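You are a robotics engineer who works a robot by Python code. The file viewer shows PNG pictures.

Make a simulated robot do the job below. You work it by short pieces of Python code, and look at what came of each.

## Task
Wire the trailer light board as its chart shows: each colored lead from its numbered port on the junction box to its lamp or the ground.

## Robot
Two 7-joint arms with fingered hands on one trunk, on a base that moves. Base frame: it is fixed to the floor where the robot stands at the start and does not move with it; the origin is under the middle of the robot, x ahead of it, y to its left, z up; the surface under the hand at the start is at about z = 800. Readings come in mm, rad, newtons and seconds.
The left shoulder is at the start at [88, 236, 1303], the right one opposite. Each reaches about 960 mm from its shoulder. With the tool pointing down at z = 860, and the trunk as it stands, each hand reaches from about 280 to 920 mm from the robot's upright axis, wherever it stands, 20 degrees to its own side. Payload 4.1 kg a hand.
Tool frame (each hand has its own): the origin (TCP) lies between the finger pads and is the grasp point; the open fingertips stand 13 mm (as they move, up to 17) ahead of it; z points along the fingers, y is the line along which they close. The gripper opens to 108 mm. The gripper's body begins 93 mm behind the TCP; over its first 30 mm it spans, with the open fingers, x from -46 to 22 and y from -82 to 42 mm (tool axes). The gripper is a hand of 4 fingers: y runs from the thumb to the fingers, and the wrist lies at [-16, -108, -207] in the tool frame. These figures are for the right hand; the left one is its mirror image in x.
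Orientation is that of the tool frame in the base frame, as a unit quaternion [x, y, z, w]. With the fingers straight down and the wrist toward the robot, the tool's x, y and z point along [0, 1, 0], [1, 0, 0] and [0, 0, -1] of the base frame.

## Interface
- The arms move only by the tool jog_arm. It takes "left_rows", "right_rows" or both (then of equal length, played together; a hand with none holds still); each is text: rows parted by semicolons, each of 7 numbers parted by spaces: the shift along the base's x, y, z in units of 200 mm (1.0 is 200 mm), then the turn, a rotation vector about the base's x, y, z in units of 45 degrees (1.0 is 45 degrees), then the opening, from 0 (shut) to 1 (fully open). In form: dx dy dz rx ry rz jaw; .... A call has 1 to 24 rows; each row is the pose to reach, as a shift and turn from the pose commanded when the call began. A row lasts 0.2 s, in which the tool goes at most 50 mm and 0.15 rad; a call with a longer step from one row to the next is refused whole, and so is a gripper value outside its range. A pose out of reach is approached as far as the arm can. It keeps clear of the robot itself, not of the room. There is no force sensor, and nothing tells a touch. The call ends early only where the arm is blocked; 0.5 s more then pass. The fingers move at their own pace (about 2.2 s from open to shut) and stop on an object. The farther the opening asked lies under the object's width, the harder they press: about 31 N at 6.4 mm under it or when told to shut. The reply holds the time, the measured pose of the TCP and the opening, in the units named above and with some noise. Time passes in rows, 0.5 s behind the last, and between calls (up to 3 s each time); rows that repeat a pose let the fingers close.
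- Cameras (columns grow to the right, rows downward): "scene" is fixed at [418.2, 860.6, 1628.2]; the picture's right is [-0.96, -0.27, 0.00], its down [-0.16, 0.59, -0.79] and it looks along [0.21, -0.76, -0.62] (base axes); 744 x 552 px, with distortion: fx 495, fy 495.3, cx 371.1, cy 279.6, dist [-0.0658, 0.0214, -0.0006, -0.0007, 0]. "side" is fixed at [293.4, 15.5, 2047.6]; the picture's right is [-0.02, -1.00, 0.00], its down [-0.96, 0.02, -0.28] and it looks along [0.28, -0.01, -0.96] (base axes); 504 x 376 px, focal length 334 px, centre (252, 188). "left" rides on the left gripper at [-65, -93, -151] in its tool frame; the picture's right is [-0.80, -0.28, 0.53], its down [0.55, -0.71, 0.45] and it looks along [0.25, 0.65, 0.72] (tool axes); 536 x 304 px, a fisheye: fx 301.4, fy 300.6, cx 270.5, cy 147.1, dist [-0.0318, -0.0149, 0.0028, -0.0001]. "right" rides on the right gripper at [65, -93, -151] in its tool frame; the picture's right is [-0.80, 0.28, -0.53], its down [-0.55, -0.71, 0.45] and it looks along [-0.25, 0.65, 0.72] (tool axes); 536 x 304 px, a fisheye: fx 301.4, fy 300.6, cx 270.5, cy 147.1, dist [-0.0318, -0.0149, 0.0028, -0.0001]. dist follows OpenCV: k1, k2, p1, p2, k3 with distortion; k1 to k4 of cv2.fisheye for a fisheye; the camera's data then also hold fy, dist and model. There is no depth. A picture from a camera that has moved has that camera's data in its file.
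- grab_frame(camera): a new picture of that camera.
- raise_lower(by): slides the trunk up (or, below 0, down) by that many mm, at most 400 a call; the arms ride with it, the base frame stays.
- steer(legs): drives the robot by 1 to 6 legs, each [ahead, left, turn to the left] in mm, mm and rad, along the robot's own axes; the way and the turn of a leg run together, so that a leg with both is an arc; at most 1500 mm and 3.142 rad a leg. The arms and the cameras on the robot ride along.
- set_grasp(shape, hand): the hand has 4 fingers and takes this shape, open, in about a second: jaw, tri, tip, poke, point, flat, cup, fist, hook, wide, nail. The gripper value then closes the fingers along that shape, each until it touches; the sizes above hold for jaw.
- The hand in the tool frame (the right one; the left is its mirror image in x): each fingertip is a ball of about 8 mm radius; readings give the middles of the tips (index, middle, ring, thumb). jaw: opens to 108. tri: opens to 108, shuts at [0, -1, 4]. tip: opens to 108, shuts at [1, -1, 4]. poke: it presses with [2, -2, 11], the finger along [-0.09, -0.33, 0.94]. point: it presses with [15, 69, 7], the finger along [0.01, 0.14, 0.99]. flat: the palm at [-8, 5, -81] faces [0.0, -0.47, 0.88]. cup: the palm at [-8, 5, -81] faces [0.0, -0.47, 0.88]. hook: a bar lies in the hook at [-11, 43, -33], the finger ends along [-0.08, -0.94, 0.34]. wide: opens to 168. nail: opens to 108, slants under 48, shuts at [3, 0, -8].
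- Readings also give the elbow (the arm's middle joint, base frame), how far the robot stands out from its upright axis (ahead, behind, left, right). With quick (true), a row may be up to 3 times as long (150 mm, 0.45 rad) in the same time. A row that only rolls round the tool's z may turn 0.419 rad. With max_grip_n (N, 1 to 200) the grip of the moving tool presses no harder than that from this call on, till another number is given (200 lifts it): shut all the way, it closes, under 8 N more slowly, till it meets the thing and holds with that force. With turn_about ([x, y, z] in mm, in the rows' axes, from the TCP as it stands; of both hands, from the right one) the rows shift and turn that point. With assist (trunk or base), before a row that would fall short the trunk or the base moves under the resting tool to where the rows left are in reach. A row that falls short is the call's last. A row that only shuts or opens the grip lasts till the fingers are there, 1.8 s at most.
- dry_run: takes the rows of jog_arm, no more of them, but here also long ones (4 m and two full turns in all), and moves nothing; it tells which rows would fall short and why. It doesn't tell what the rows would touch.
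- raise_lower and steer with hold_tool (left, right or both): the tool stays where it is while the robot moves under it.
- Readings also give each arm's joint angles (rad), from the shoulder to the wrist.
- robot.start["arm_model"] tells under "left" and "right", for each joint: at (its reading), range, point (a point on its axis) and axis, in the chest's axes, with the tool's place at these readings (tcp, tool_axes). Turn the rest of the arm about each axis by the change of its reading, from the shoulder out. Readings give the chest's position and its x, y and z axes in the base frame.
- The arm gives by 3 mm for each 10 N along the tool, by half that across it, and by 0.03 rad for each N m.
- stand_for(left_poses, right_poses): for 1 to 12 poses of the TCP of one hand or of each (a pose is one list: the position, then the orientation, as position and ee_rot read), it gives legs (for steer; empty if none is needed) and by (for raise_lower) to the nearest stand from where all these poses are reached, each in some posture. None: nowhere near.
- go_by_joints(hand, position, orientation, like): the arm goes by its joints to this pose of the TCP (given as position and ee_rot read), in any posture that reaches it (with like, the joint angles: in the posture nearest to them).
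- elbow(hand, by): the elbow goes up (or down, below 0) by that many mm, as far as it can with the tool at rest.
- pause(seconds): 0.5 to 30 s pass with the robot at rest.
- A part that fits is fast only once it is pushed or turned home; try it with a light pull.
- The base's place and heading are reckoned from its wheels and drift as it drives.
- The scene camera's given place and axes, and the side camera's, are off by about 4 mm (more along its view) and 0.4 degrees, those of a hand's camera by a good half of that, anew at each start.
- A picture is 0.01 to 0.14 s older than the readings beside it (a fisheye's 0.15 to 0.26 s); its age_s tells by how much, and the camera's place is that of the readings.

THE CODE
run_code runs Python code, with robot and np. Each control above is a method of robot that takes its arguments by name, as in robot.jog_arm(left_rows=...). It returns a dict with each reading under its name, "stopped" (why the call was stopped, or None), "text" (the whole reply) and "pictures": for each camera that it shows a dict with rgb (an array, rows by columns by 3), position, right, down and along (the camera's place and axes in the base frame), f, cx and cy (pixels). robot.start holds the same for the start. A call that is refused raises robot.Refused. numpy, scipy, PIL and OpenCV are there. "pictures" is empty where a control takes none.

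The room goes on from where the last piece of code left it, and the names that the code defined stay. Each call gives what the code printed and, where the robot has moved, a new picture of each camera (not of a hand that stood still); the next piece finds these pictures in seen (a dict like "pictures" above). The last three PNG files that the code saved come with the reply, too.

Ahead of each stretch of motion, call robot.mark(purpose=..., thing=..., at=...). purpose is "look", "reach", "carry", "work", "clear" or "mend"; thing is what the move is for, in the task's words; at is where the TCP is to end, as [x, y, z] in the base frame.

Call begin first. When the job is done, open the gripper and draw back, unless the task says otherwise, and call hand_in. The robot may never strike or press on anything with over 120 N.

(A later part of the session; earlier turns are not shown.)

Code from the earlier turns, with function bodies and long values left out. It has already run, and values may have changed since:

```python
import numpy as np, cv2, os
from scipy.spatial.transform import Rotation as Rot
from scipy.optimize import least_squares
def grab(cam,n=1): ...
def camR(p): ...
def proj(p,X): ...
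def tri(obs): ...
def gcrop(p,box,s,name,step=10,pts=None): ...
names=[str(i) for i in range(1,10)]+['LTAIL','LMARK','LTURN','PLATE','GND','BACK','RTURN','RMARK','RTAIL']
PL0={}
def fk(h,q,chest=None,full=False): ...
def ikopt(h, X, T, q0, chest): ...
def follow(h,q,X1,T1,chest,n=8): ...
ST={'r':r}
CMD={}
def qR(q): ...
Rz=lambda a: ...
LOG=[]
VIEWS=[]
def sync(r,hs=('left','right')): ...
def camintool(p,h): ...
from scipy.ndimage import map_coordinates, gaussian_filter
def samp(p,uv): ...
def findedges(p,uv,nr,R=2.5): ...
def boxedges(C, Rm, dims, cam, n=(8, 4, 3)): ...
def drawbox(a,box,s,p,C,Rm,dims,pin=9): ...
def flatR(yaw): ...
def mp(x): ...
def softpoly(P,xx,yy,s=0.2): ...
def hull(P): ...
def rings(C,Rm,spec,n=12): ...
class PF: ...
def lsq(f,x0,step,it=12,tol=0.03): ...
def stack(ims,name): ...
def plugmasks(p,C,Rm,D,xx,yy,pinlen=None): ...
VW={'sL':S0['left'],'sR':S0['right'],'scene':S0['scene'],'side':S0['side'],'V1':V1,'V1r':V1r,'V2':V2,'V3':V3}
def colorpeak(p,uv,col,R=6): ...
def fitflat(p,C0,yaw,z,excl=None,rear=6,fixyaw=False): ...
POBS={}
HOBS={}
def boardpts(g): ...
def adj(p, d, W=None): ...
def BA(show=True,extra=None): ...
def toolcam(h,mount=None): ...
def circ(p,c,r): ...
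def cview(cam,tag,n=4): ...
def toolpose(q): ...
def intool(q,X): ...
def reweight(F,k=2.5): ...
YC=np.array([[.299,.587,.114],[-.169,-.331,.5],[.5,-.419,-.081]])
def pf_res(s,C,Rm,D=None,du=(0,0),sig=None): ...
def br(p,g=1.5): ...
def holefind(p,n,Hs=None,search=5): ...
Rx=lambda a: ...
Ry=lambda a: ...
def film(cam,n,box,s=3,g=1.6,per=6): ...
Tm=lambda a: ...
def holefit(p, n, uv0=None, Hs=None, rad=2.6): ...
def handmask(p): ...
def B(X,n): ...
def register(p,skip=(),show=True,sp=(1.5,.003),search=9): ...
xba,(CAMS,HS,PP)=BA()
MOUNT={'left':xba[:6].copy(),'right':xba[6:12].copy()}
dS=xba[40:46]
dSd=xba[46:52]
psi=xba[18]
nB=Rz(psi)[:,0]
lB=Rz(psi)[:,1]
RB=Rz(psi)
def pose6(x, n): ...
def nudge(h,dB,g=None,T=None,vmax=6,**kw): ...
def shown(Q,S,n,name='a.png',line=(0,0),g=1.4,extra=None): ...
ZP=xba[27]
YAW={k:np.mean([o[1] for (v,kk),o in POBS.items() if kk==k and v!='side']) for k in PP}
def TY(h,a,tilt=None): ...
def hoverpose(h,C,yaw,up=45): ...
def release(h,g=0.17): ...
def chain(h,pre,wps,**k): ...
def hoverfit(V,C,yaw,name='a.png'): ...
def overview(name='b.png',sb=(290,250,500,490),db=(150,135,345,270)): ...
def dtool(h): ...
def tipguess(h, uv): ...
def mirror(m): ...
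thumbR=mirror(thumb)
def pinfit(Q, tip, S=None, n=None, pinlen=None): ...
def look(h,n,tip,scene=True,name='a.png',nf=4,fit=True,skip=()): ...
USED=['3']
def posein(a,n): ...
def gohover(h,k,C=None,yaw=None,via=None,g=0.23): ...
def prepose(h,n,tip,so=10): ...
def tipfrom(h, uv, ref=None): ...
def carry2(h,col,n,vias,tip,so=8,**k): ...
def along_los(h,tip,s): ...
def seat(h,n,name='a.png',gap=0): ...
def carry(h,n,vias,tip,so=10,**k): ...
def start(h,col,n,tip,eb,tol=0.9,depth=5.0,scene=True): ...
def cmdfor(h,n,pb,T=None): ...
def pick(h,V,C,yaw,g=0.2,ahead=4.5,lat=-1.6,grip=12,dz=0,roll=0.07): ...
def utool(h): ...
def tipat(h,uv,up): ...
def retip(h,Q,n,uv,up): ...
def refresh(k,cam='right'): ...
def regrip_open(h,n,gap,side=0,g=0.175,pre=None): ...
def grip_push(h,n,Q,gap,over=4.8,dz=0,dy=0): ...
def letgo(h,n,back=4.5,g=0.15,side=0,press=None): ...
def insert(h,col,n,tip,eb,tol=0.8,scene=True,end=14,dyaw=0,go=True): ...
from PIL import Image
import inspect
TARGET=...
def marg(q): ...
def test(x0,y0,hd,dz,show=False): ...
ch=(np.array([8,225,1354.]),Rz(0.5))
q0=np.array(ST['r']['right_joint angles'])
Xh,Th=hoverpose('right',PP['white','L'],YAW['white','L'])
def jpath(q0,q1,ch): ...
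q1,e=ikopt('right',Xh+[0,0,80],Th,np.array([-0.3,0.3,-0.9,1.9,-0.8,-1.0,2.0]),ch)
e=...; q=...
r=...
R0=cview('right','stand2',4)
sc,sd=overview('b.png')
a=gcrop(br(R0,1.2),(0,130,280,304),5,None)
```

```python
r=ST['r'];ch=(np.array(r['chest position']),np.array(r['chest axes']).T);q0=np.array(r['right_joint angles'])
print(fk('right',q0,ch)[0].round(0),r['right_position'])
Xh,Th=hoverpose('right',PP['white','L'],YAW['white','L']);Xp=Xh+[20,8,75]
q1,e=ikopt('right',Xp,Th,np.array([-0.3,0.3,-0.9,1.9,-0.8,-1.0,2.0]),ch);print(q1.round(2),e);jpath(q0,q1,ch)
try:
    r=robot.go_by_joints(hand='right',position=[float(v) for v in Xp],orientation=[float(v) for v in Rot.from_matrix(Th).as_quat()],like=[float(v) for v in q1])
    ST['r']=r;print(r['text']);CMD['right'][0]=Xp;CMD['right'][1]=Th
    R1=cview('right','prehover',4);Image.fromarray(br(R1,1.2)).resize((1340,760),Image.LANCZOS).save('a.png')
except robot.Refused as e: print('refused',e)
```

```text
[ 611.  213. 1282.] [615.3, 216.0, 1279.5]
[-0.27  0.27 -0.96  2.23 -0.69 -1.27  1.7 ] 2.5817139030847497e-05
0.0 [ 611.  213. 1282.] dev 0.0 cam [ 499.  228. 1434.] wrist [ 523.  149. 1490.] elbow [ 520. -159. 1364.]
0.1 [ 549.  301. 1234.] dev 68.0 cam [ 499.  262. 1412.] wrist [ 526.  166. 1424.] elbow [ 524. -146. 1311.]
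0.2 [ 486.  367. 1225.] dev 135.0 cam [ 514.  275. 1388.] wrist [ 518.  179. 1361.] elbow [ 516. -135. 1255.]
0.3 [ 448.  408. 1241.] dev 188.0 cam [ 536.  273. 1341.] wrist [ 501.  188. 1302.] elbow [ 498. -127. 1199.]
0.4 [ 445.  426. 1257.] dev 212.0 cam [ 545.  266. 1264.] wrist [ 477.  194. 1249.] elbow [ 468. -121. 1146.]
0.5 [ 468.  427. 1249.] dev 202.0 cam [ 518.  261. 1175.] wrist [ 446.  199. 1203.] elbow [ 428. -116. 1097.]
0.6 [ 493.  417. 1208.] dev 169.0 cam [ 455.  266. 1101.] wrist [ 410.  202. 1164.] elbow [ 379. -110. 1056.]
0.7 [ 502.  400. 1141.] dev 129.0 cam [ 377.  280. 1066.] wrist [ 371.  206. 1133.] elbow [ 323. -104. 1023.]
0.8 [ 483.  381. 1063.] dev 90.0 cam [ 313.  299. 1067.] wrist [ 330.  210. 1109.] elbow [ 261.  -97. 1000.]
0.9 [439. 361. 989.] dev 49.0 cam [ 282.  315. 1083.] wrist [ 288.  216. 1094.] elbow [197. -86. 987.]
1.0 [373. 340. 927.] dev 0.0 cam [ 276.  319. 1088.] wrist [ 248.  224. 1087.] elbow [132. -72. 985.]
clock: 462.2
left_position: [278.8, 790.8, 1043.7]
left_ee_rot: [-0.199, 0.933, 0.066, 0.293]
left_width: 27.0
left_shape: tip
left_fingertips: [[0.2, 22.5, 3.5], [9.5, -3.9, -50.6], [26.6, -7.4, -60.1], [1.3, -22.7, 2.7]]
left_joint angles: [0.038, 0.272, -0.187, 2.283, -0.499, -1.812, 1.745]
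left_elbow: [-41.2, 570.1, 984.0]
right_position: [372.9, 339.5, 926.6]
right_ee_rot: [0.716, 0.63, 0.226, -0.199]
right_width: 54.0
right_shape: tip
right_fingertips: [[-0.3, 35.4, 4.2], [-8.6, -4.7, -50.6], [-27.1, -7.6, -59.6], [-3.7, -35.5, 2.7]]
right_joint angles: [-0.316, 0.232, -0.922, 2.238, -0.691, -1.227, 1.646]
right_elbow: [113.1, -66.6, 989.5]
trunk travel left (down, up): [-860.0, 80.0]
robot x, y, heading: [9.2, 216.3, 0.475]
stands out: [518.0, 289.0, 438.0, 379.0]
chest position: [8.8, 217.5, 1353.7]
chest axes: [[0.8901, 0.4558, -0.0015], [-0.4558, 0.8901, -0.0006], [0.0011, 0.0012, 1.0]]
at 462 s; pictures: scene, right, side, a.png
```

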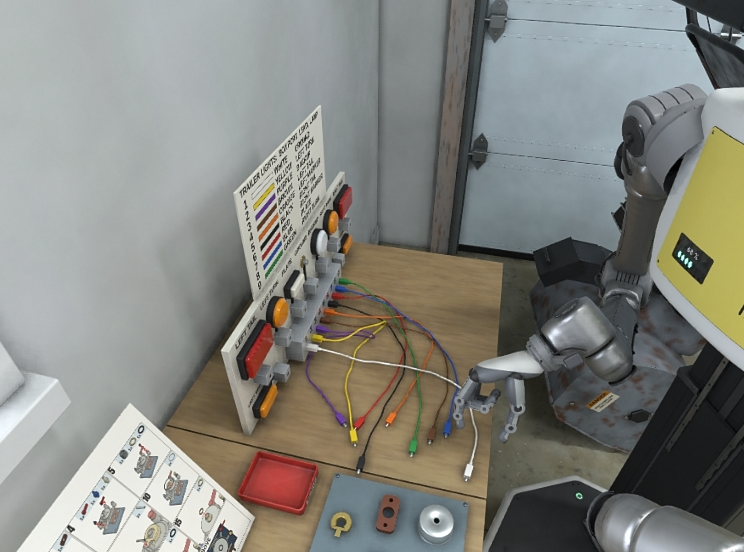

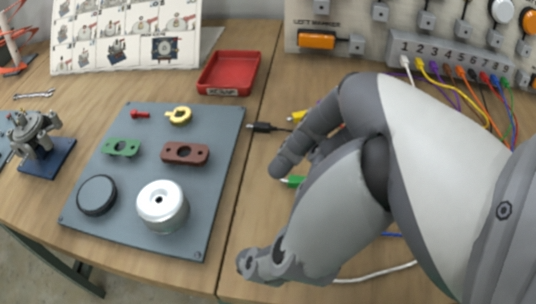

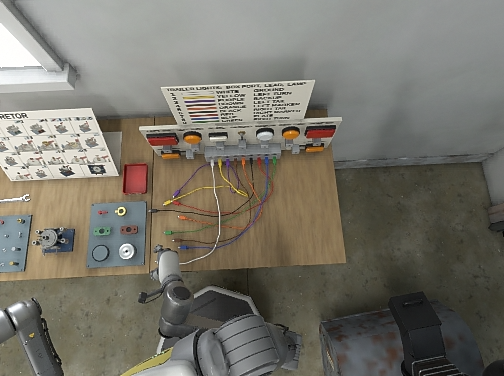

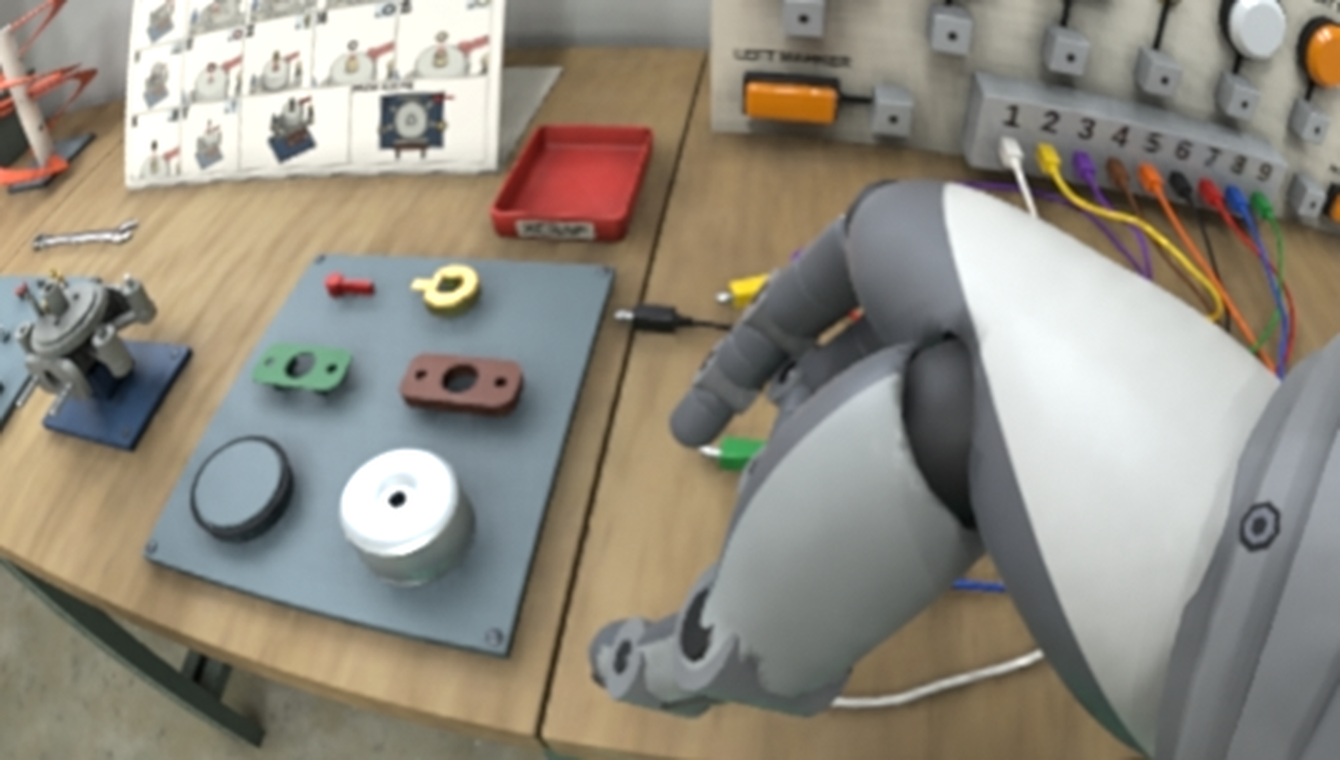

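```python
print({v:len([1 for (a,n) in HOBS if a==v]) for v in VW},{v:len([1 for (a,n) in POBS if a==v]) for v in VW});print(list(POBS.items())[0])
Q1=register(R1,skip=USED);Q0=register(R0,skip=USED)
a=gcrop(br(R1,1.2),(300,0,536,100),6,None,pts=proj(Q1,[HS[n] for n in names]));Image.fromarray(a).save('a.png')
```

```text
{'sL': 15, 'sR': 16, 'scene': 18, 'side': 0, 'V1': 11, 'V1r': 3, 'V2': 1, 'V3': 3, 'V4': 2, 'V5': 2, 'V6': 2, 'V9': 8} {'sL': 4, 'sR': 5, 'scene': 18, 'side': 18, 'V1': 4, 'V1r': 8, 'V2': 1, 'V3': 1, 'V4': 1, 'V5': 1, 'V6': 0, 'V9': 0}
(('sL', ('purple', 'L')), (array([387.02985533, 245.22135718]), np.float64(1.6805748244566876), np.float64(2.9946269002530026)))
reg [ 0.3 -2.7 -1.5] [11.2 20.5 -5.2] {'RTURN': [0.1, -0.1]} sd [1.51 2.58 1.77]
reg [0. 0. 0.] [0. 0. 0.] {} sd [1.5 1.5 1.5]
at 462 s; pictures: a.png
```

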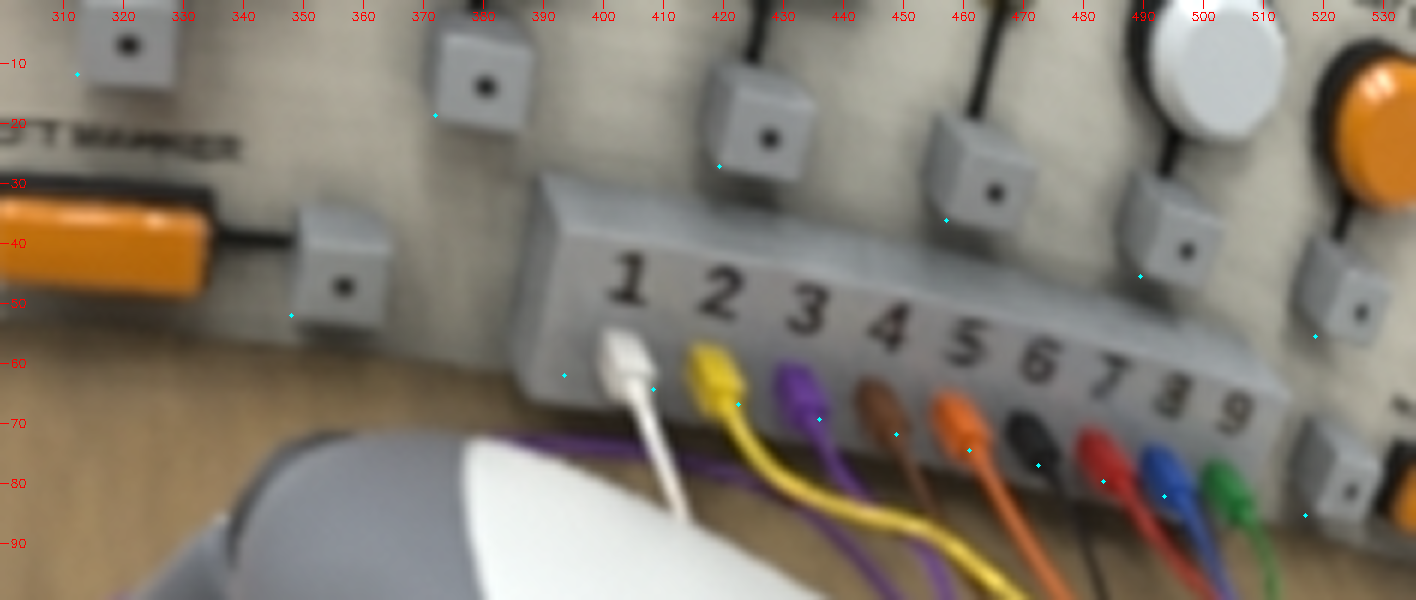

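```python
seed={'LTAIL':(320.3,7),'LTURN':(380,13.5),'PLATE':(427.3,22.2),'GND':(465,31.2),'BACK':(496.8,40.8),'RTURN':(525.8,51),'LMARK':(356.3,46.8),'RMARK':(524.3,81)}
VW['R1']=R1['orig'];VW['R0']=R0['orig'];VW['scene2']=grab('scene',4)|{'cam':'scene'}
for n,uv in seed.items():
    u,c,e=holefit(R1,n,np.array(uv));print(n,u.round(1),round(c,2),round(e,3),(u-proj(R1,HS[n])[0]).round(1));HOBS['R1',n]=u
for n,uv in {'LTAIL':(187.7,178.6),'LMARK':(196.6,217.5),'LTURN':(218.6,222.3)}.items():
    u,c,e=holefit(R0,n,np.array(uv));print(n,u.round(1),round(c,2),round(e,3),(u-proj(R0,HS[n])[0]).round(1));HOBS['R0',n]=u
for c in ['white','blue','brown','green','orange','black','purple']:
    k=(c,'L2');PL0[k]=PP[c,'L'].copy()
    C,yaw,e,F=fitflat(R0,PP[c,'L'],YAW[c,'L'],ZP);print(c,(C-PP[c,'L']).round(1),round(yaw,2),round(e,1))
    POBS['R0',k]=(proj(R0,C)[0],yaw,e);POBS['scene',k]=(proj(sc,PP[c,'L'])[0],YAW[c,'L'],1)
C,yaw,e,F=fitflat(R1,PP['black','L'],YAW['black','L'],ZP);print((C-PP['black','L']).round(1),yaw,e);POBS['R1',('black','L2')]=(proj(R1,C)[0],yaw,e)
del VW['scene2']
GR={'sL':0,'sR':0}|{v:1 for v in VW if v.startswith('V')}
def BA2(show=True):
    vns=list(VW);pk=sorted({k for (v,k) in POBS});o=31
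    x0=np.r_[np.zeros(12),np.zeros(3),[765,45,837,0.03],[30,275,205,170,81,75,2,12],806,np.zeros(3),np.zeros(6*len(vns)),np.array([PL0[k][:2] for k in pk]).ravel()]
    def unpack(x):
        m={'left':x[:6],'right':x[6:12]};W={0:(Rz(x[14]),np.r_[x[12:14],0]),1:(Rz(x[30]),np.r_[x[28:30],0])};cams={}
        for i,v in enumerate(vns):
            d=x[o+6*i:o+6*i+6];c=VW[v]['cam'];cams[v]=adj(VW[v],d+m.get(c,0),W[GR[v]] if v in GR else None)
        Hs={n:x[15:18]+Rz(x[18])@b for n,b in boardpts(x[19:27]).items()}
        Pp={k:np.r_[x[o+6*len(vns)+2*i:o+6*len(vns)+2*i+2],x[27]] for i,k in enumerate(pk)}
        return cams,Hs,Pp
    hv={v:[n for (a,n) in HOBS if a==v] for v in vns};pv={v:[k for (a,k) in POBS if a==v] for v in vns}
    def f(x,det=False):
        cams,Hs,Pp=unpack(x);r=[x[:12]/np.tile([2,2,2.5,.004,.004,.004],2),x[12:15]/[8,8,.015],x[28:31]/[8,8,.015],[(x[19]-30)/.1]]
        for i,v in enumerate(vns):
            fixed=VW[v]['cam'] in('scene','side');d=x[o+6*i:o+6+6*i]
            r.append(d/([9,9,9,.015,.015,.015] if fixed else [1,1,1,.002,.002,.002]))
            a=(proj(cams[v],[Hs[n] for n in hv[v]])-[HOBS[v,n] for n in hv[v]]) if hv[v] else np.zeros((0,2))
            b=(proj(cams[v],[Pp[k] for k in pv[v]])-[POBS[v,k][0] for k in pv[v]]) if pv[v] else np.zeros((0,2))
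            r+= [a.ravel()/.25,b.ravel()/.25]
            if det: print(v,d[:3].round(1),(d[3:]*1000).round(1),'rms',np.sqrt((a**2).mean()).round(2) if len(a) else '-',np.sqrt((b**2).mean()).round(2) if len(b) else '-')
        return np.concatenate(r)
    s=least_squares(f,x0,loss='soft_l1',f_scale=2,x_scale='jac');x=s.x;sdv=np.sqrt(np.diag(np.linalg.inv(s.jac.T@s.jac)))
    if show:
        f(x,True);print('mountL',x[:6].round(4),'\nmountR',x[6:12].round(4),sdv[6:12].round(4),'\nW0',x[12:15].round(4),'W1',x[28:31].round(4),sdv[28:31].round(4));print('board',x[15:19].round(3),sdv[15:19].round(3),'geo',x[19:27].round(2),'plug z',x[27].round(2),sdv[27].round(2))
    return x,unpack(x),vns
xb,(cams_,Hs_,Pp_),vns_=BA2()
```

```text
LTAIL [321.    7.1] 0.9 0.01 [3.4 0.5]
LTURN [380.5  14. ] 0.91 0.009 [3.  0.8]
PLATE [427.9  22.7] 0.93 0.007 [3.  1.1]
GND [465.4  31.8] 0.96 0.01 [2.7 1.2]
BACK [497.4  41.4] 0.95 0.01 [2.5 1.4]
RTURN [526.5  51.7] 0.96 0.018 [2.4 1.5]
LMARK [356.9  47.3] 0.87 0.012 [3.1 0.7]
RMARK [524.7  81.5] 0.89 0.04 [2.  1.4]
LTAIL [188.2 179.1] 0.55 0.074 [2.6 0.3]
LMARK [197.  217.8] 0.73 0.029 [2.3 0.4]
LTURN [219.  222.8] 0.87 0.021 [2.1 0.5]
white [ 3.  -1.1  0. ] 1.46 2.7
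blue [ 3.2 -1.3  0. ] 1.56 1.8
brown [ 3.6 -1.7  0. ] 1.59 1.8
green [ 4.  -1.6  0. ] 1.56 1.8
orange [ 2.6 -3.2  0. ] 1.29 2.2
black [ 3.1 -1.3  0. ] 1.59 3.8
purple [0.2 0.5 0. ] 2.41 4.7
[-1.1 -4.7  0. ] 1.5531810723989252 4.460082044360179
sL [0.  0.4 0.2] [ 0.2 -0.2 -0.5] rms 0.12 0.12
sR [0.3 0.1 0.1] [ 1.1 -0.2  1.8] rms 0.12 0.14
scene [-4.9 -2.1  0.6] [-5.2  2.6 -2.1] rms 0.2 0.17
side [ 5.5  6.2 -2.3] [ 5.2 -5.6  3.5] rms - 0.14
V1 [ 0.7 -0.2  0.1] [-0.2  1.  -2. ] rms 0.12 0.22
V1r [0.8 0.1 0. ] [ 0.5  2.  -0.6] rms 0.21 0.28
V2 [ 0.4 -0.1 -0.3] [0.  0.4 0.6] rms 0.08 0.07
V3 [-0.5  0.4  0.3] [ 0.6 -1.1 -0.9] rms 0.1 0.13
V4 [ 0.   0.6 -0.6] [-0.7  0.5 -0.1] rms 0.11 0.1
V5 [-0.3 -0.6 -0.5] [-0.3  0.1  1.1] rms 0.09 0.11
V6 [-1.2 -0.   0.4] [-0.  -0.4 -0.5] rms 0.04 -
V9 [ 0.9  0.  -0.1] [-0.2  0.8  1.4] rms 0.06 -
R1 [-0.3 -0.6  0.2] [ 0.4 -0.4 -0. ] rms 0.06 0.09
R0 [-0.4  0.5 -0. ] [-1.3 -0.9 -1. ] rms 0.13 0.32
mountL [ 0.5762  1.9447 -2.9362 -0.0033  0.0048 -0.0041] 
mountR [1.7424e+00 2.4120e-01 1.6360e+00 3.3000e-03 1.2000e-03 2.0000e-04] [1.3903 1.3191 1.5855 0.0021 0.0018 0.0019] 
W0 [-1.6164 -2.7402 -0.0037] W1 [ 0.1046 -0.6785 -0.0038] [2.1595 2.5165 0.0029]
board [7.63588e+02 4.13470e+01 8.36837e+02 2.50000e-02] [2.126 1.818 1.789 0.003] geo [ 30.02 275.21 205.26 171.97  82.08  73.91   2.05  12.26] plug z 805.36 1.89
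at 462 s; pictures: none, as the robot has not moved
```

```python
src=inspect.getsource(BA2).replace("[(x[19]-30)/.1]]","[(x[19]-30)/.1,(x[27]-806.2)/.4]]");exec(src)
def applyBA(show=True):
    global psi,nB,lB,RB,dS,dSd
    x,(cams,Hs,Pp),vns=BA2(show)
    for n in Hs: HS[n]=Hs[n]
    psi=x[18];RB=Rz(psi);nB=RB[:,0];lB=RB[:,1];MOUNT['left']=x[:6];MOUNT['right']=x[6:12]
    dS=x[31+6*vns.index('scene'):][:6];dSd=x[31+6*vns.index('side'):][:6];return Pp
Pp_=applyBA()
sc,sd=overview('b.png')
for c in TARGET:
    C,yaw,e,F=fitflat(sc,PP[c,'L']+[1,-3,0],YAW[c,'L'],ZP);print(c,C.round(1),round(yaw,2),round(e,1));PP[c,'L']=C;YAW[c,'L']=yaw
h='right'
VH,Cg,yg=gohover(h,('white','L'),via=[])
```

```text
sL [0.  0.4 0.2] [ 0.1 -0.2 -0.5] rms 0.12 0.12
sR [0.3 0.1 0.1] [ 1.1 -0.2  1.9] rms 0.12 0.14
scene [-4.7 -2.5  0.7] [-5.2  2.6 -2.3] rms 0.2 0.17
side [ 5.5  6.1 -2.4] [ 5.1 -5.7  3.3] rms - 0.14
V1 [ 0.6 -0.1  0.1] [-0.3  0.9 -2. ] rms 0.12 0.22
V1r [0.8 0.  0. ] [ 0.5  2.  -0.6] rms 0.21 0.28
V2 [ 0.4 -0.1 -0.3] [0.  0.4 0.6] rms 0.08 0.07
V3 [-0.4  0.4  0.3] [ 0.6 -1.1 -0.9] rms 0.1 0.13
V4 [ 0.   0.6 -0.6] [-0.7  0.5 -0.1] rms 0.11 0.1
V5 [-0.3 -0.7 -0.5] [-0.3  0.1  1.1] rms 0.09 0.11
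V6 [-1.2 -0.1  0.3] [ 0.  -0.4 -0.6] rms 0.04 -
V9 [ 0.9 -0.  -0.1] [-0.2  0.8  1.4] rms 0.06 -
R1 [-0.3 -0.7  0.2] [ 0.5 -0.4 -0. ] rms 0.06 0.1
R0 [-0.4  0.6 -0.1] [-1.4 -0.9 -1.1] rms 0.13 0.32
mountL [ 5.4950e-01  1.6344e+00 -3.4355e+00 -3.2000e-03  4.7000e-03 -4.1000e-03] 
mountR [1.7998e+00 5.4800e-02 1.2630e+00 3.4000e-03 1.2000e-03 2.0000e-04] [1.3882 1.2452 1.3215 0.0021 0.0018 0.0019] 
W0 [-1.7287 -2.6594 -0.0035] W1 [-0.0111 -0.5804 -0.0036] [2.1377 2.5066 0.0029]
board [7.63272e+02 4.14740e+01 8.37564e+02 2.50000e-02] [1.994 1.798 0.633 0.003] geo [ 30.01 275.05 205.15 171.88  82.04  73.87   2.06  12.25] plug z 806.16 0.39
white [378.6 348.9 806.2] 1.45 6.4
yellow [601.6 333.6 806.2] 2.02 8.9
purple [637.7 302.6 806.2] 2.39 3.6
brown [456.2 289.5 806.2] 1.56 3.5
orange [542.3 275.8 806.2] 1.3 4.8
black [571.9 385.2 806.2] 1.56 7.7
red [602.5 314.6 806.2] 1.44 14.2
blue [429.4 267.4 806.2] 1.57 3.0
green [486.5 326.1 806.2] 1.57 3.4
right t 463.3 at [354.6, 329.9, 849.6] err [ 0.7  0.1 -1.9] [ 0.001  0.    -0.005] w 32.4 elbow [91.8, -95.0, 999.8] q [-0.391, 0.274, -0.909, 2.026, -0.798, -0.991, 1.836] chest z 1354.0
plug [377.5 349.6 806.2] yaw 1.459 rms 2.93 hand-cmd [-1.3  2.4 -3.4]
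at 463 s; pictures: scene, right, side, b.png, a.png
```

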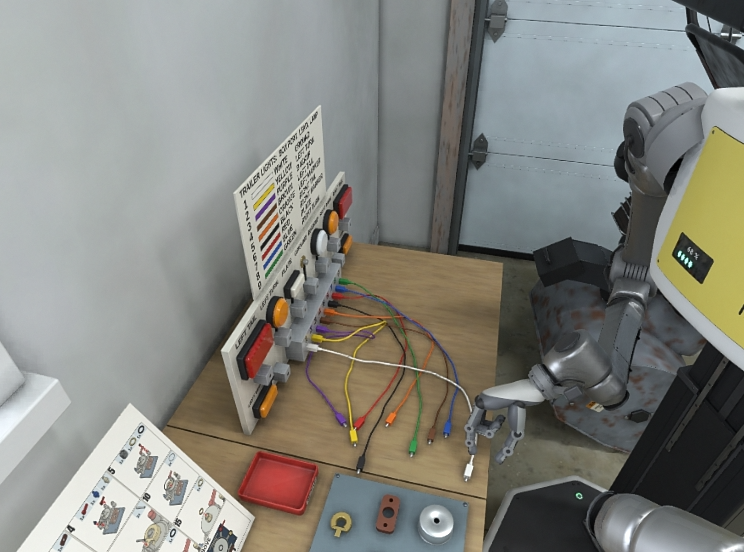

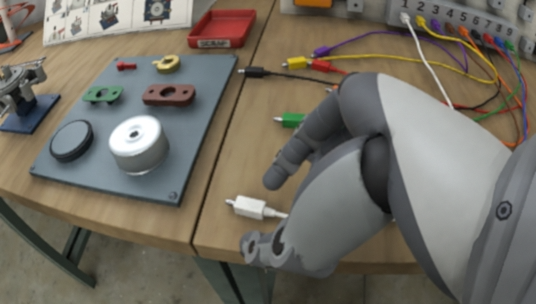

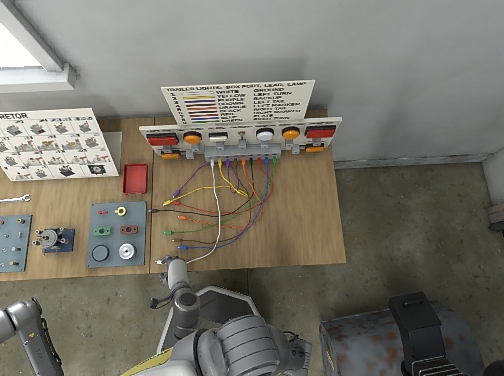

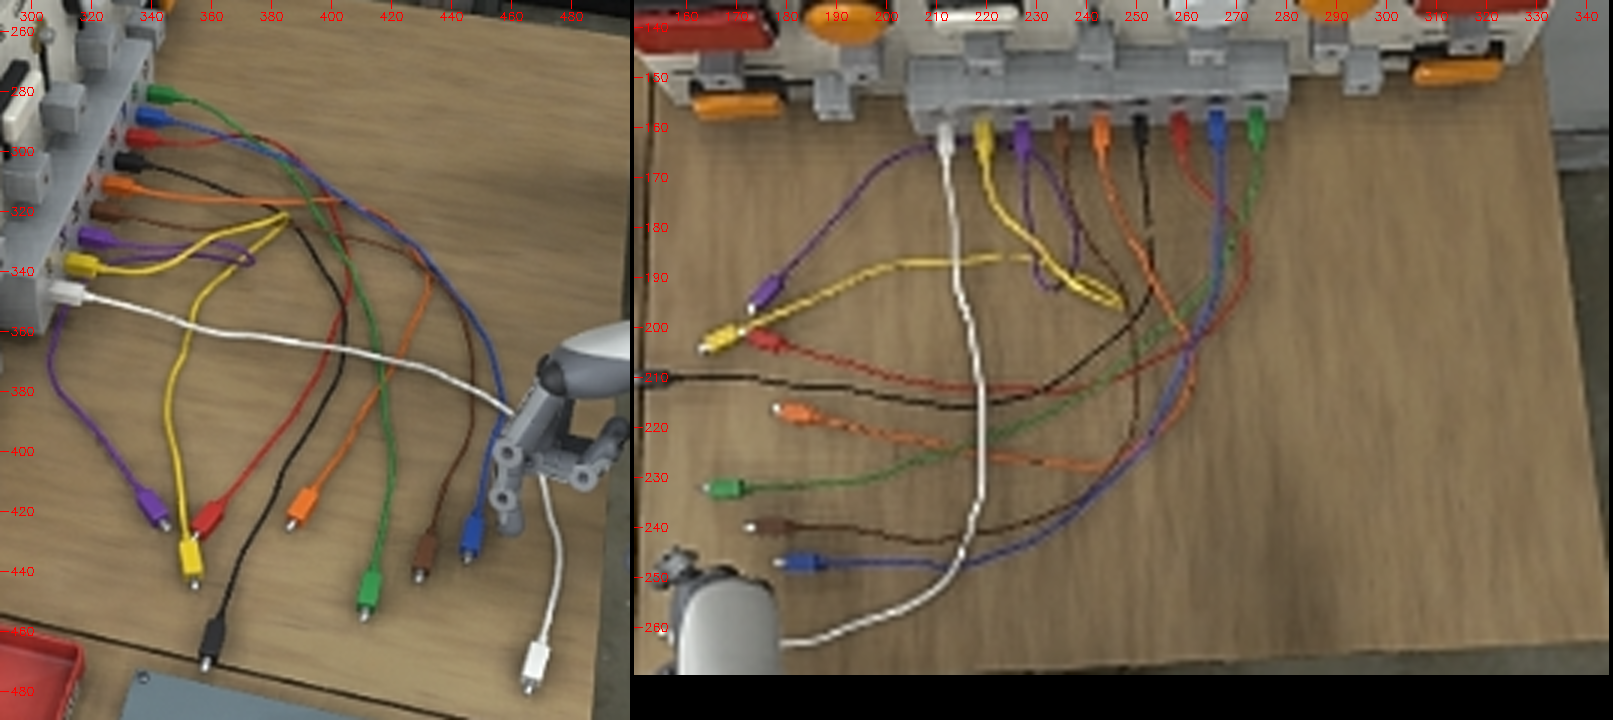

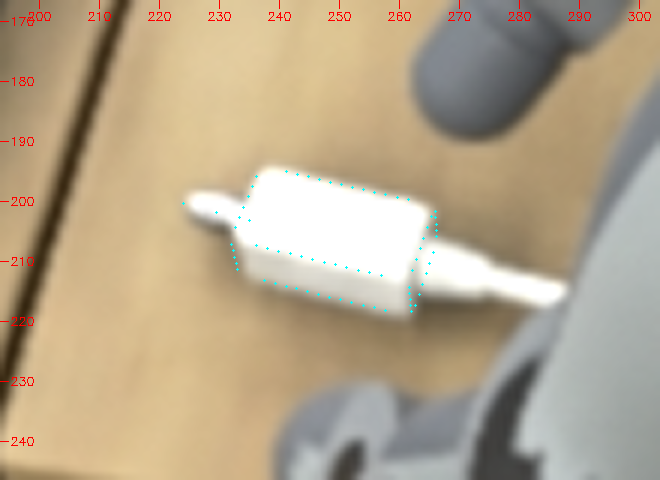

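```python
print(Xp,toolpose(R1)[0].round(1),CMD[h][0].round(1))
for i in range(3):
    V=cview(h,'chk',4);x,T=toolpose(V);print((x-CMD[h][0]).round(1),(Rot.from_matrix(T@CMD[h][1].T).as_rotvec()*1e3).round(1))
# is the nominal camera frame of the right hand right?
for v in ['sR','V1r','R0','R1']:
    p=VW[v];r=p.get('state',robot.start);T=qR(r['right_ee_rot']);print(v,(T.T@(p['position']-r['right_position'])).round(1),(camR(p)@T).round(3).tolist())
for g in LOG[-6:]:
    r=g[0];print((np.array(r['left_position'])-g[1]['left'][0]).round(1))
VH=cview(h,'hover',6);VW['R2']=VH['orig']
for c in ['white','black','green']:
    C,yaw,e,F=fitflat(VH,PP[c,'L'],YAW[c,'L'],ZP,thumbR if c=='white' else None);print(c,(C-PP[c,'L']).round(1),round(yaw,2),round(e,1))
    if c!='green': POBS['R2',(c,'L2')]=(proj(VH,C)[0],yaw,e)
for n in ['LMARK','RMARK']:
    uv=proj(VH,HS[n])[0];print(n,uv)
```

```text
[372.99220089 340.25962627 926.54613873] [372.3 341.1 925.5] [353.9 329.8 851.5]
[-1.3  2.4 -3.4] [ 1.  -0.9 -3.3]
[-1.3  2.4 -3.4] [ 1.  -0.9 -3.3]
[-1.3  2.4 -3.4] [ 1.  -0.9 -3.3]
sR [  66.3  -94.  -150.8] [[-0.798, 0.285, -0.531], [-0.55, -0.706, 0.447], [-0.247, 0.649, 0.72]]
V1r [  66.   -93.4 -149.3] [[-0.797, 0.283, -0.533], [-0.55, -0.706, 0.447], [-0.25, 0.649, 0.718]]
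R0 [  67.1  -93.2 -150.8] [[-0.795, 0.285, -0.535], [-0.552, -0.705, 0.446], [-0.25, 0.65, 0.718]]
R1 [  66.4  -93.3 -148.7] [[-0.797, 0.284, -0.533], [-0.55, -0.706, 0.447], [-0.249, 0.649, 0.719]]
[-1.3  0.4  1.9]
[-2.5  1.4  1.5]
[-3.   1.5  2.1]
[-0.4 -0.2  1.8]
[ 89.3  13.9 -77.5]
[0.4 1.7 0.5]
white [-1.1  0.7  0. ] 1.46 5.0
black [-5.1 -1.4  0. ] 1.52 5.5
green [-2.5  0.3  0. ] 1.66 6.0
LMARK [355.19787704   3.55901993]
RMARK [529.13676004  46.94327494]
at 463 s; pictures: none, as the robot has not moved
```

```python
for cam in ['left','right']:
    D=[]
    for p in VIEWS:
        if p['cam']==cam:
            r=p['state'];T=qR(r[cam+'_ee_rot']);D.append(T.T@(p['position']-r[cam+'_position']))
    D=np.unique(np.array(D).round(2),axis=0);print(cam,len(D),np.median(D,0).round(2),(1.48*np.median(np.abs(D-np.median(D,0)),0)).round(2))
    if cam=='right':print(D)
E=[(p['tag'],(toolpose(adj(p,MOUNT['left']))[0]-p['cmd']['left'][0]).round(1).tolist()) for p in VIEWS if p['cam']=='left' and p['tag'] in('hover','grasp')]
print(E)
```

```text
left 79 [ -65.27  -93.7  -150.44] [0.98 1.57 0.87]
right 5 [  66.12  -93.4  -149.27] [0.43 0.22 0.96]
[[  65.66  -95.39 -148.62]
 [  66.01  -93.4  -149.27]
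 [  66.12  -94.31 -150.75]
 [  66.41  -93.35 -148.71]
 [  67.11  -93.25 -150.78]]
[('hover', [0.7, -1.1, 0.0]), ('grasp', [1.2, -0.5, 0.2]), ('hover', [-2.3, -2.9, 1.4]), ('grasp', [-0.8, -0.9, 1.3]), ('hover', [2.6, -1.4, 0.5]), ('grasp', [0.4, -1.3, 2.3]), ('hover', [-0.6, -1.8, -1.1]), ('grasp', [3.2, -0.4, 3.6]), ('hover', [-0.7, -1.5, -0.2]), ('grasp', [0.3, -1.6, 2.4]), ('hover', [1.2, 0.3, 1.1]), ('grasp', [1.3, -0.3, 2.3]), ('hover', [1.9, 0.4, 3.1]), ('grasp', [0.4, -1.1, 4.2]), ('hover', [1.9, -2.1, -1.4]), ('grasp', [0.3, -2.4, 1.6])]
at 463 s; pictures: none, as the robot has not moved
```

```python
VG=pick(h,VH,Cg,yg,ahead=5,dz=1.5)
```

```text
right t 466.3 at [381.0, 343.0, 813.9] err [ 1.4 -0.1  1.7] [-0.005 -0.005 -0.003] w 6.9 elbow [120.7, -76.1, 989.1] q [-0.312, 0.26, -0.859, 1.922, -0.672, -0.962, 1.847] chest z 1353.1
[[1.0, 12.8, 3.3], [-8.9, -3.0, -55.4], [-26.3, -7.5, -63.4], [1.3, -10.5, 2.9]] hand z 812.6
at 466 s; pictures: scene, right, side, a.png
```

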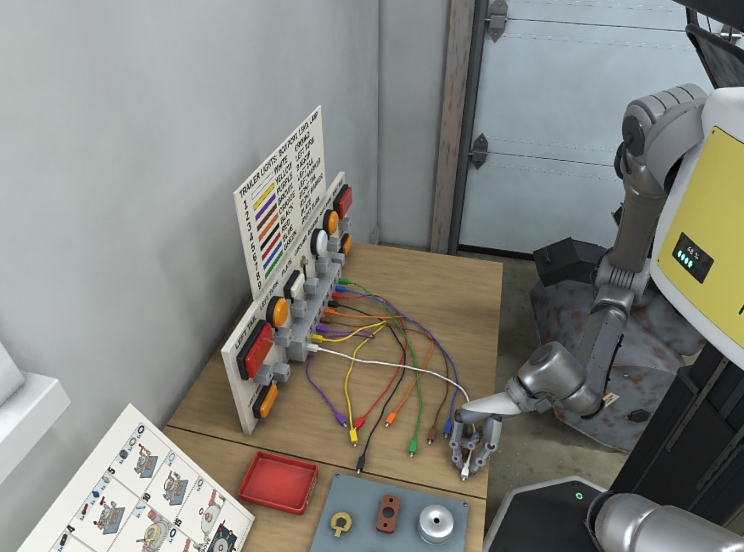

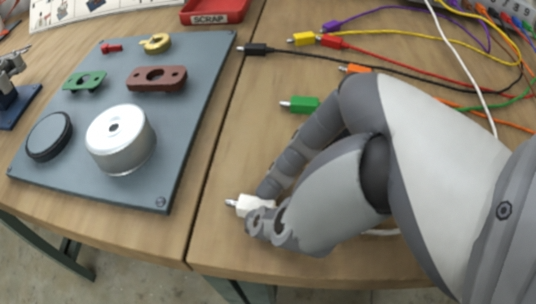

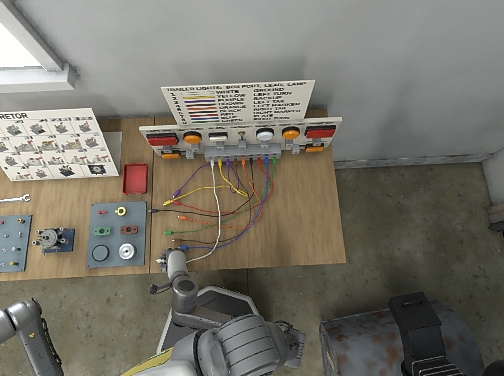

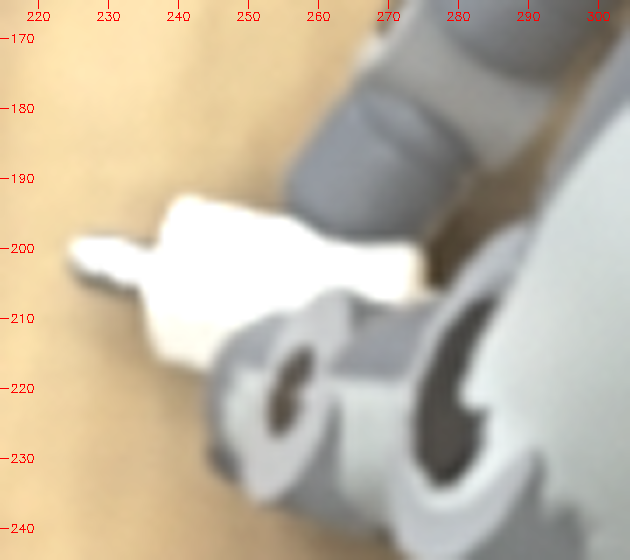

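```python
TIPT=tipat(h,(224.6,201.4),-7.7);print(TIPT.round(1))
Q,_,eb=carry2(h,'white','GND',[((420,290,900),1.25),((520,150,950),0.7),((650,55,935),0.15)],TIPT,so=7)
```

```text
[18.7  2.3 22.5]
21 every row is in reach
right t 471.7 at [739.8, 44.8, 918.7] err [-0.4  1.   1.4] [-0.004 -0.001  0.001] w 6.5 elbow [316.5, 15.1, 991.0] q [0.202, 0.229, -0.061, 1.597, -0.621, -1.676, 2.255] chest z 1353.8
holes ['GND', 'RMARK'] d [-5.6  1.1 15.3] hand-cmd [  7.9  -5.2 -12. ] [-1. -5.  4.] rigid tip [  0.72  -5.57 -13.65]
at 472 s; pictures: scene, right, side, a.png
```

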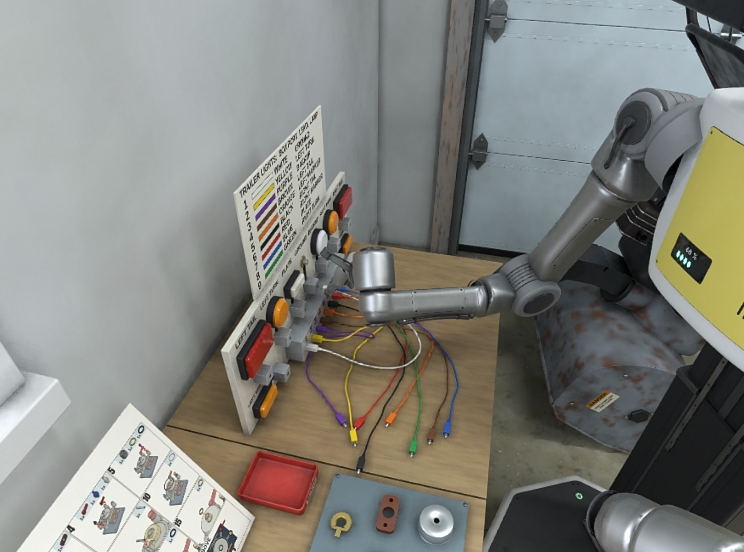

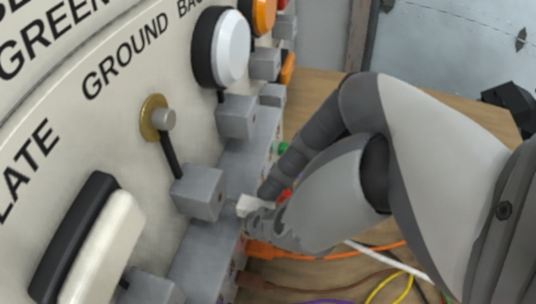

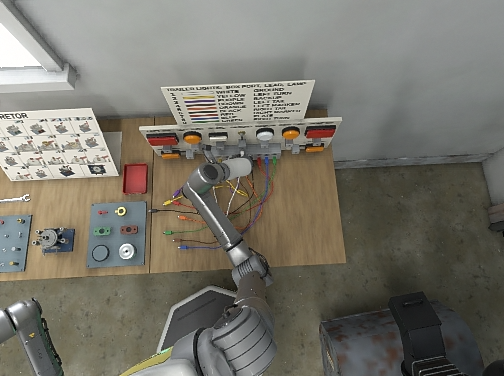

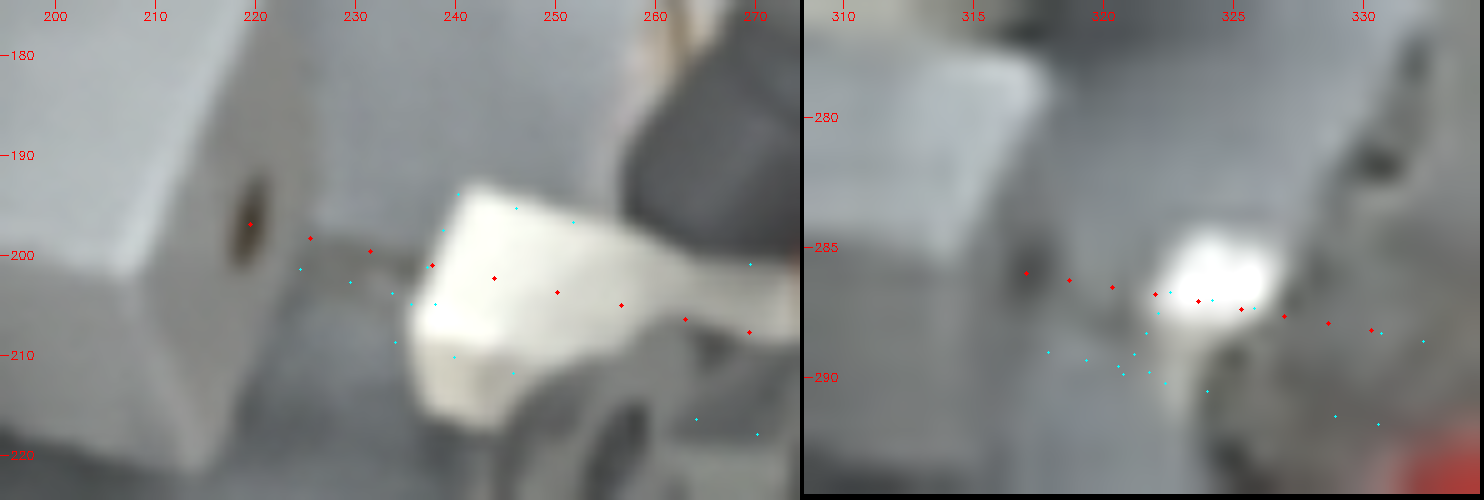

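```python
register_old=register
def register(p,skip=(),show=True,sp=(1.5,.003),search=5,gate=1.6):
    hm=handmask(p);cand=[]
    for n in names:
        if n in skip: continue
        uv=proj(p,HS[n])[0];v=p['position']-HS[n];graz=-(v@nB)/np.linalg.norm(v)
        if not(6<uv[0]<530 and 6<uv[1]<298) or hm[int(uv[1]),int(uv[0])] or graz<0.12: continue
        cand.append((np.linalg.norm(v),n))
    cand=[n for _,n in sorted(cand)];g=p['frgb']@YC[0];dog=(gaussian_filter(g,3.5)-gaussian_filter(g,1.1))/gaussian_filter(g,3.5)
    obs={};q=p;d=np.zeros(6);cov=None
    for n in cand:
        uv=proj(q,HS[n])[0];s=search if not obs else 2.0
        sh=np.array([(a,b) for a in np.arange(-s,s+.1,.5) for b in np.arange(-s,s+.1,.5)])
        k=np.argmax(map_coordinates(dog,[uv[1]+sh[:,1],uv[0]+sh[:,0]],order=1,mode='nearest')-0.002*(sh**2).sum(1))
        u,c,e=holefit(p,n,uv+sh[k])
        if not(c>0.4 and e<0.06 and np.linalg.norm(u-uv)<(search+1.5 if not obs else gate+1)): 
            if show: print('rej',n,(u-uv).round(1),round(c,2),round(e,3))
            continue
        obs[n]=(u,c,e);ns=list(obs)
        def f(d):
            q=adj(p,d);return np.r_[d/np.repeat(sp,3),((proj(q,[HS[n] for n in ns])-[obs[n][0] for n in ns])/.25).ravel()]
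        o=least_squares(f,d,x_scale=[1,1,1,.003,.003,.003]);d=o.x;q=adj(p,d);cov=np.linalg.inv(o.jac.T@o.jac)
    q=dict(q);q['obs']=obs;q['cov']=cov;q['d']=d
    if show: print('reg',d[:3].round(1),(d[3:]*1e3).round(1),{n:((proj(q,HS[n])[0]-obs[n][0]).round(1).tolist(),round(obs[n][1],2),round(obs[n][2],3)) for n in obs},None if cov is None else np.sqrt(np.diag(cov))[:3].round(2))
    return q
V=cview(h,'atGND',6);Q=register(V,skip=USED)
gcrop(br(Q,1.4),(140,0,320,240),5,'b.png',10,pts=proj(Q,[HS[n] for n in names]))
Q,_,eb=look(h,'GND',TIPT,fit=False,nf=6)
```

```text
rej RTURN [ 1.9 10.6] 560.15 0.167
rej RMARK [1.6 5.5] 0.83 0.058
rej RTAIL [ 2.5 -2.7] 0.31 0.034
reg [-3.4 -0.7  0. ] [ 0.1 -2.7  0.7] {'GND': ([-0.1, -0.0], np.float64(0.54), np.float64(0.025)), 'BACK': ([0.0, 0.0], np.float64(0.55), np.float64(0.019))} [0.6  0.62 0.84]
holes ['GND', 'BACK'] d [-3.4 -0.7  0. ] hand-cmd [2.9 2.5 0.7] [-5. -4.  1.] rigid tip [-4.28  1.94 -0.99]
at 472 s; pictures: b.png, a.png
```

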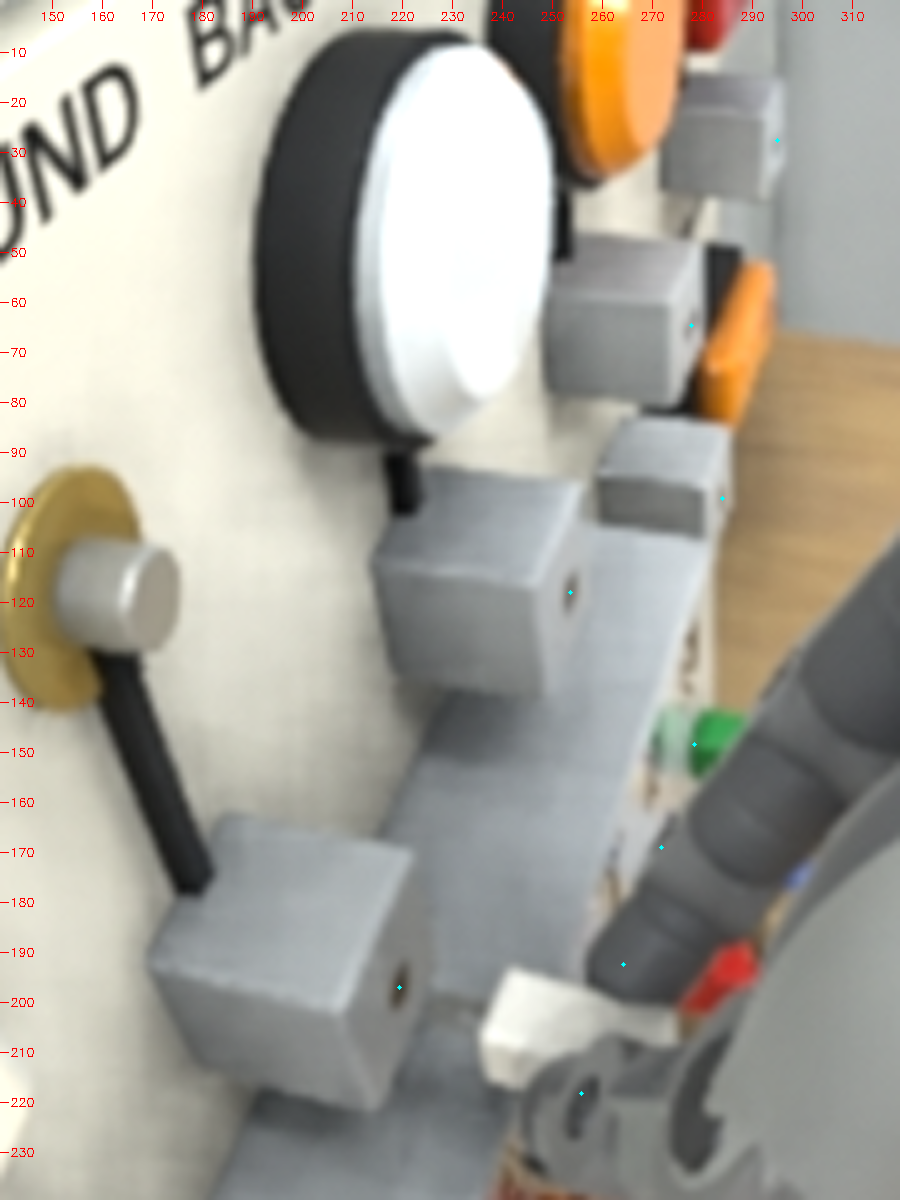

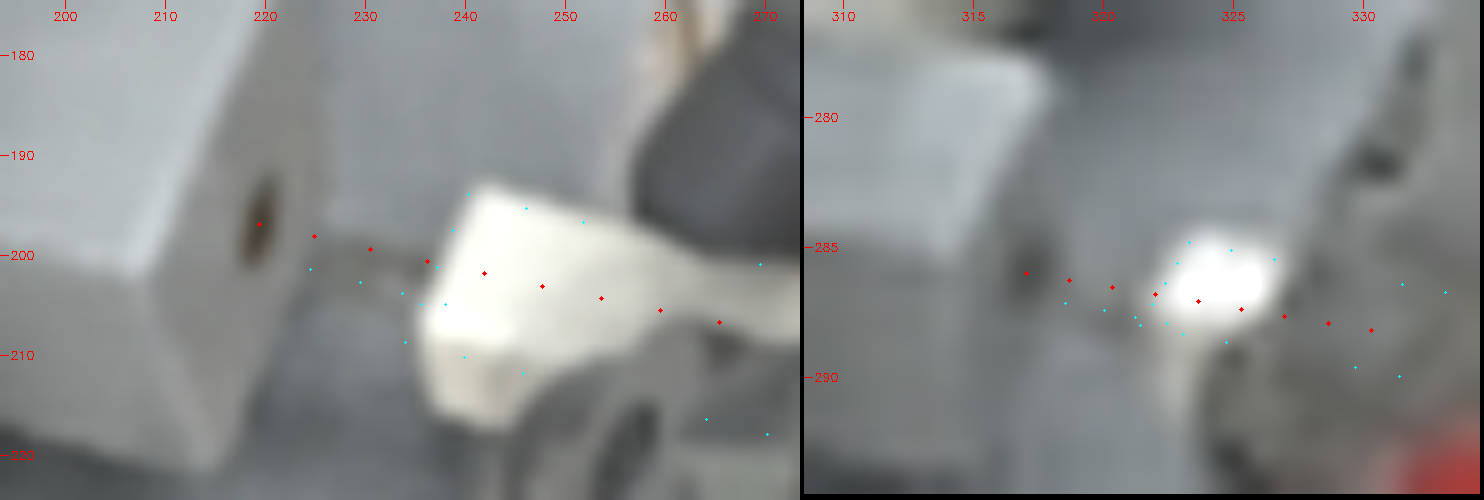

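```python
def addview(name,Q,V):
    VW[name]=V['orig']
    for n,o in Q['obs'].items(): HOBS[name,n]=o[0]
V=cview(h,'atGND',8);Q=register(V,skip=USED,show=False);addview('R3',Q,V)
u,c,e=holefit(Q,'RTURN',np.array([277.6,64.5]));print(u,c,e,proj(Q,HS['RTURN']))
Pp_=applyBA()
Q,_,eb=look(h,'GND',TIPT,fit=False,nf=8)
a=gcrop(np.clip((Q['frgb']-60)*2.6,0,255).astype(np.uint8),(210,185,250,220),20,'b.png',5)
TIPT,eb=retip(h,Q,'GND',(224.8,201.2),-7.7);print(ST['r'][h+'_fingertips'])
```

```text
[274.39431192  65.78345184] 0.5750554134213054 0.0911525381704625 [[277.77145226  64.55963705]]
sL [-0.1  0.7  0.3] [-0.  -0.3 -0.1] rms 0.13 0.13
sR [0.4 0.2 0.3] [0.9 0.2 1.5] rms 0.12 0.15
scene [-4.7 -0.9  0.2] [-4.7  4.3 -0.1] rms 0.2 0.18
side [ 4.1  7.  -2.2] [ 4.2 -5.4  5.9] rms - 0.14
V1 [ 0.8 -0.1  0.3] [-0.2  0.9 -1.9] rms 0.12 0.21
V1r [1.1 0.2 0.2] [ 0.2  3.1 -0.9] rms 0.22 0.28
V2 [ 0.4 -0.  -0.3] [0.  0.4 0.6] rms 0.08 0.07
V3 [-0.5  0.4  0.3] [ 0.6 -1.1 -0.9] rms 0.1 0.13
V4 [-0.   0.6 -0.7] [-0.7  0.5 -0.2] rms 0.12 0.1
V5 [-0.3 -0.7 -0.6] [-0.3  0.1  1. ] rms 0.09 0.11
V6 [-1.2 -0.1  0.2] [ 0.1 -0.4 -0.6] rms 0.04 -
V9 [ 1.  -0.2 -0. ] [-0.2  1.   1.2] rms 0.06 -
R1 [-0.3 -0.3  0.2] [-0.1 -0.4  0.2] rms 0.06 0.07
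R0 [-0.6  0.5  0.1] [-2.  -0.7  0.1] rms 0.14 0.33
R2 [ 0.2 -0.5 -1.2] [ 2.3 -0.7 -0.9] rms - 0.15
R3 [-0.6 -0.1  0.2] [-0.2 -0.3  0.3] rms 0.05 -
mountL [ 4.1430e-01  1.8041e+00 -3.4198e+00 -3.0000e-03  5.0000e-03 -3.5000e-03] 
mountR [0.1914 0.3905 0.2311 0.0038 0.002  0.0014] [0.7971 0.9229 0.9251 0.002  0.0016 0.0015] 
W0 [-3.3792 -1.242  -0.0051] W1 [-2.305   1.5287 -0.0053] [1.1974 2.0362 0.0026]
board [7.61079e+02 4.23380e+01 8.37659e+02 2.30000e-02] [0.918 1.    0.612 0.002] geo [ 29.99 274.88 205.04 171.77  81.98  73.83   2.08  12.22] plug z 806.14 0.39
holes ['GND', 'BACK'] d [-0.6 -0.1  0.2] hand-cmd [-0.4  2.  -0.1] [-5. -2. -1.] rigid tip [-5.36  0.58 -1.84]
tip [19.8  1.6 23.3] [-4.    1.22 -1.84]
[[1.0, 12.8, 3.3], [-8.7, -1.7, -62.1], [-26.5, -5.3, -70.1], [1.2, -10.7, 3.6]]
at 472 s; pictures: a.png, b.png
```

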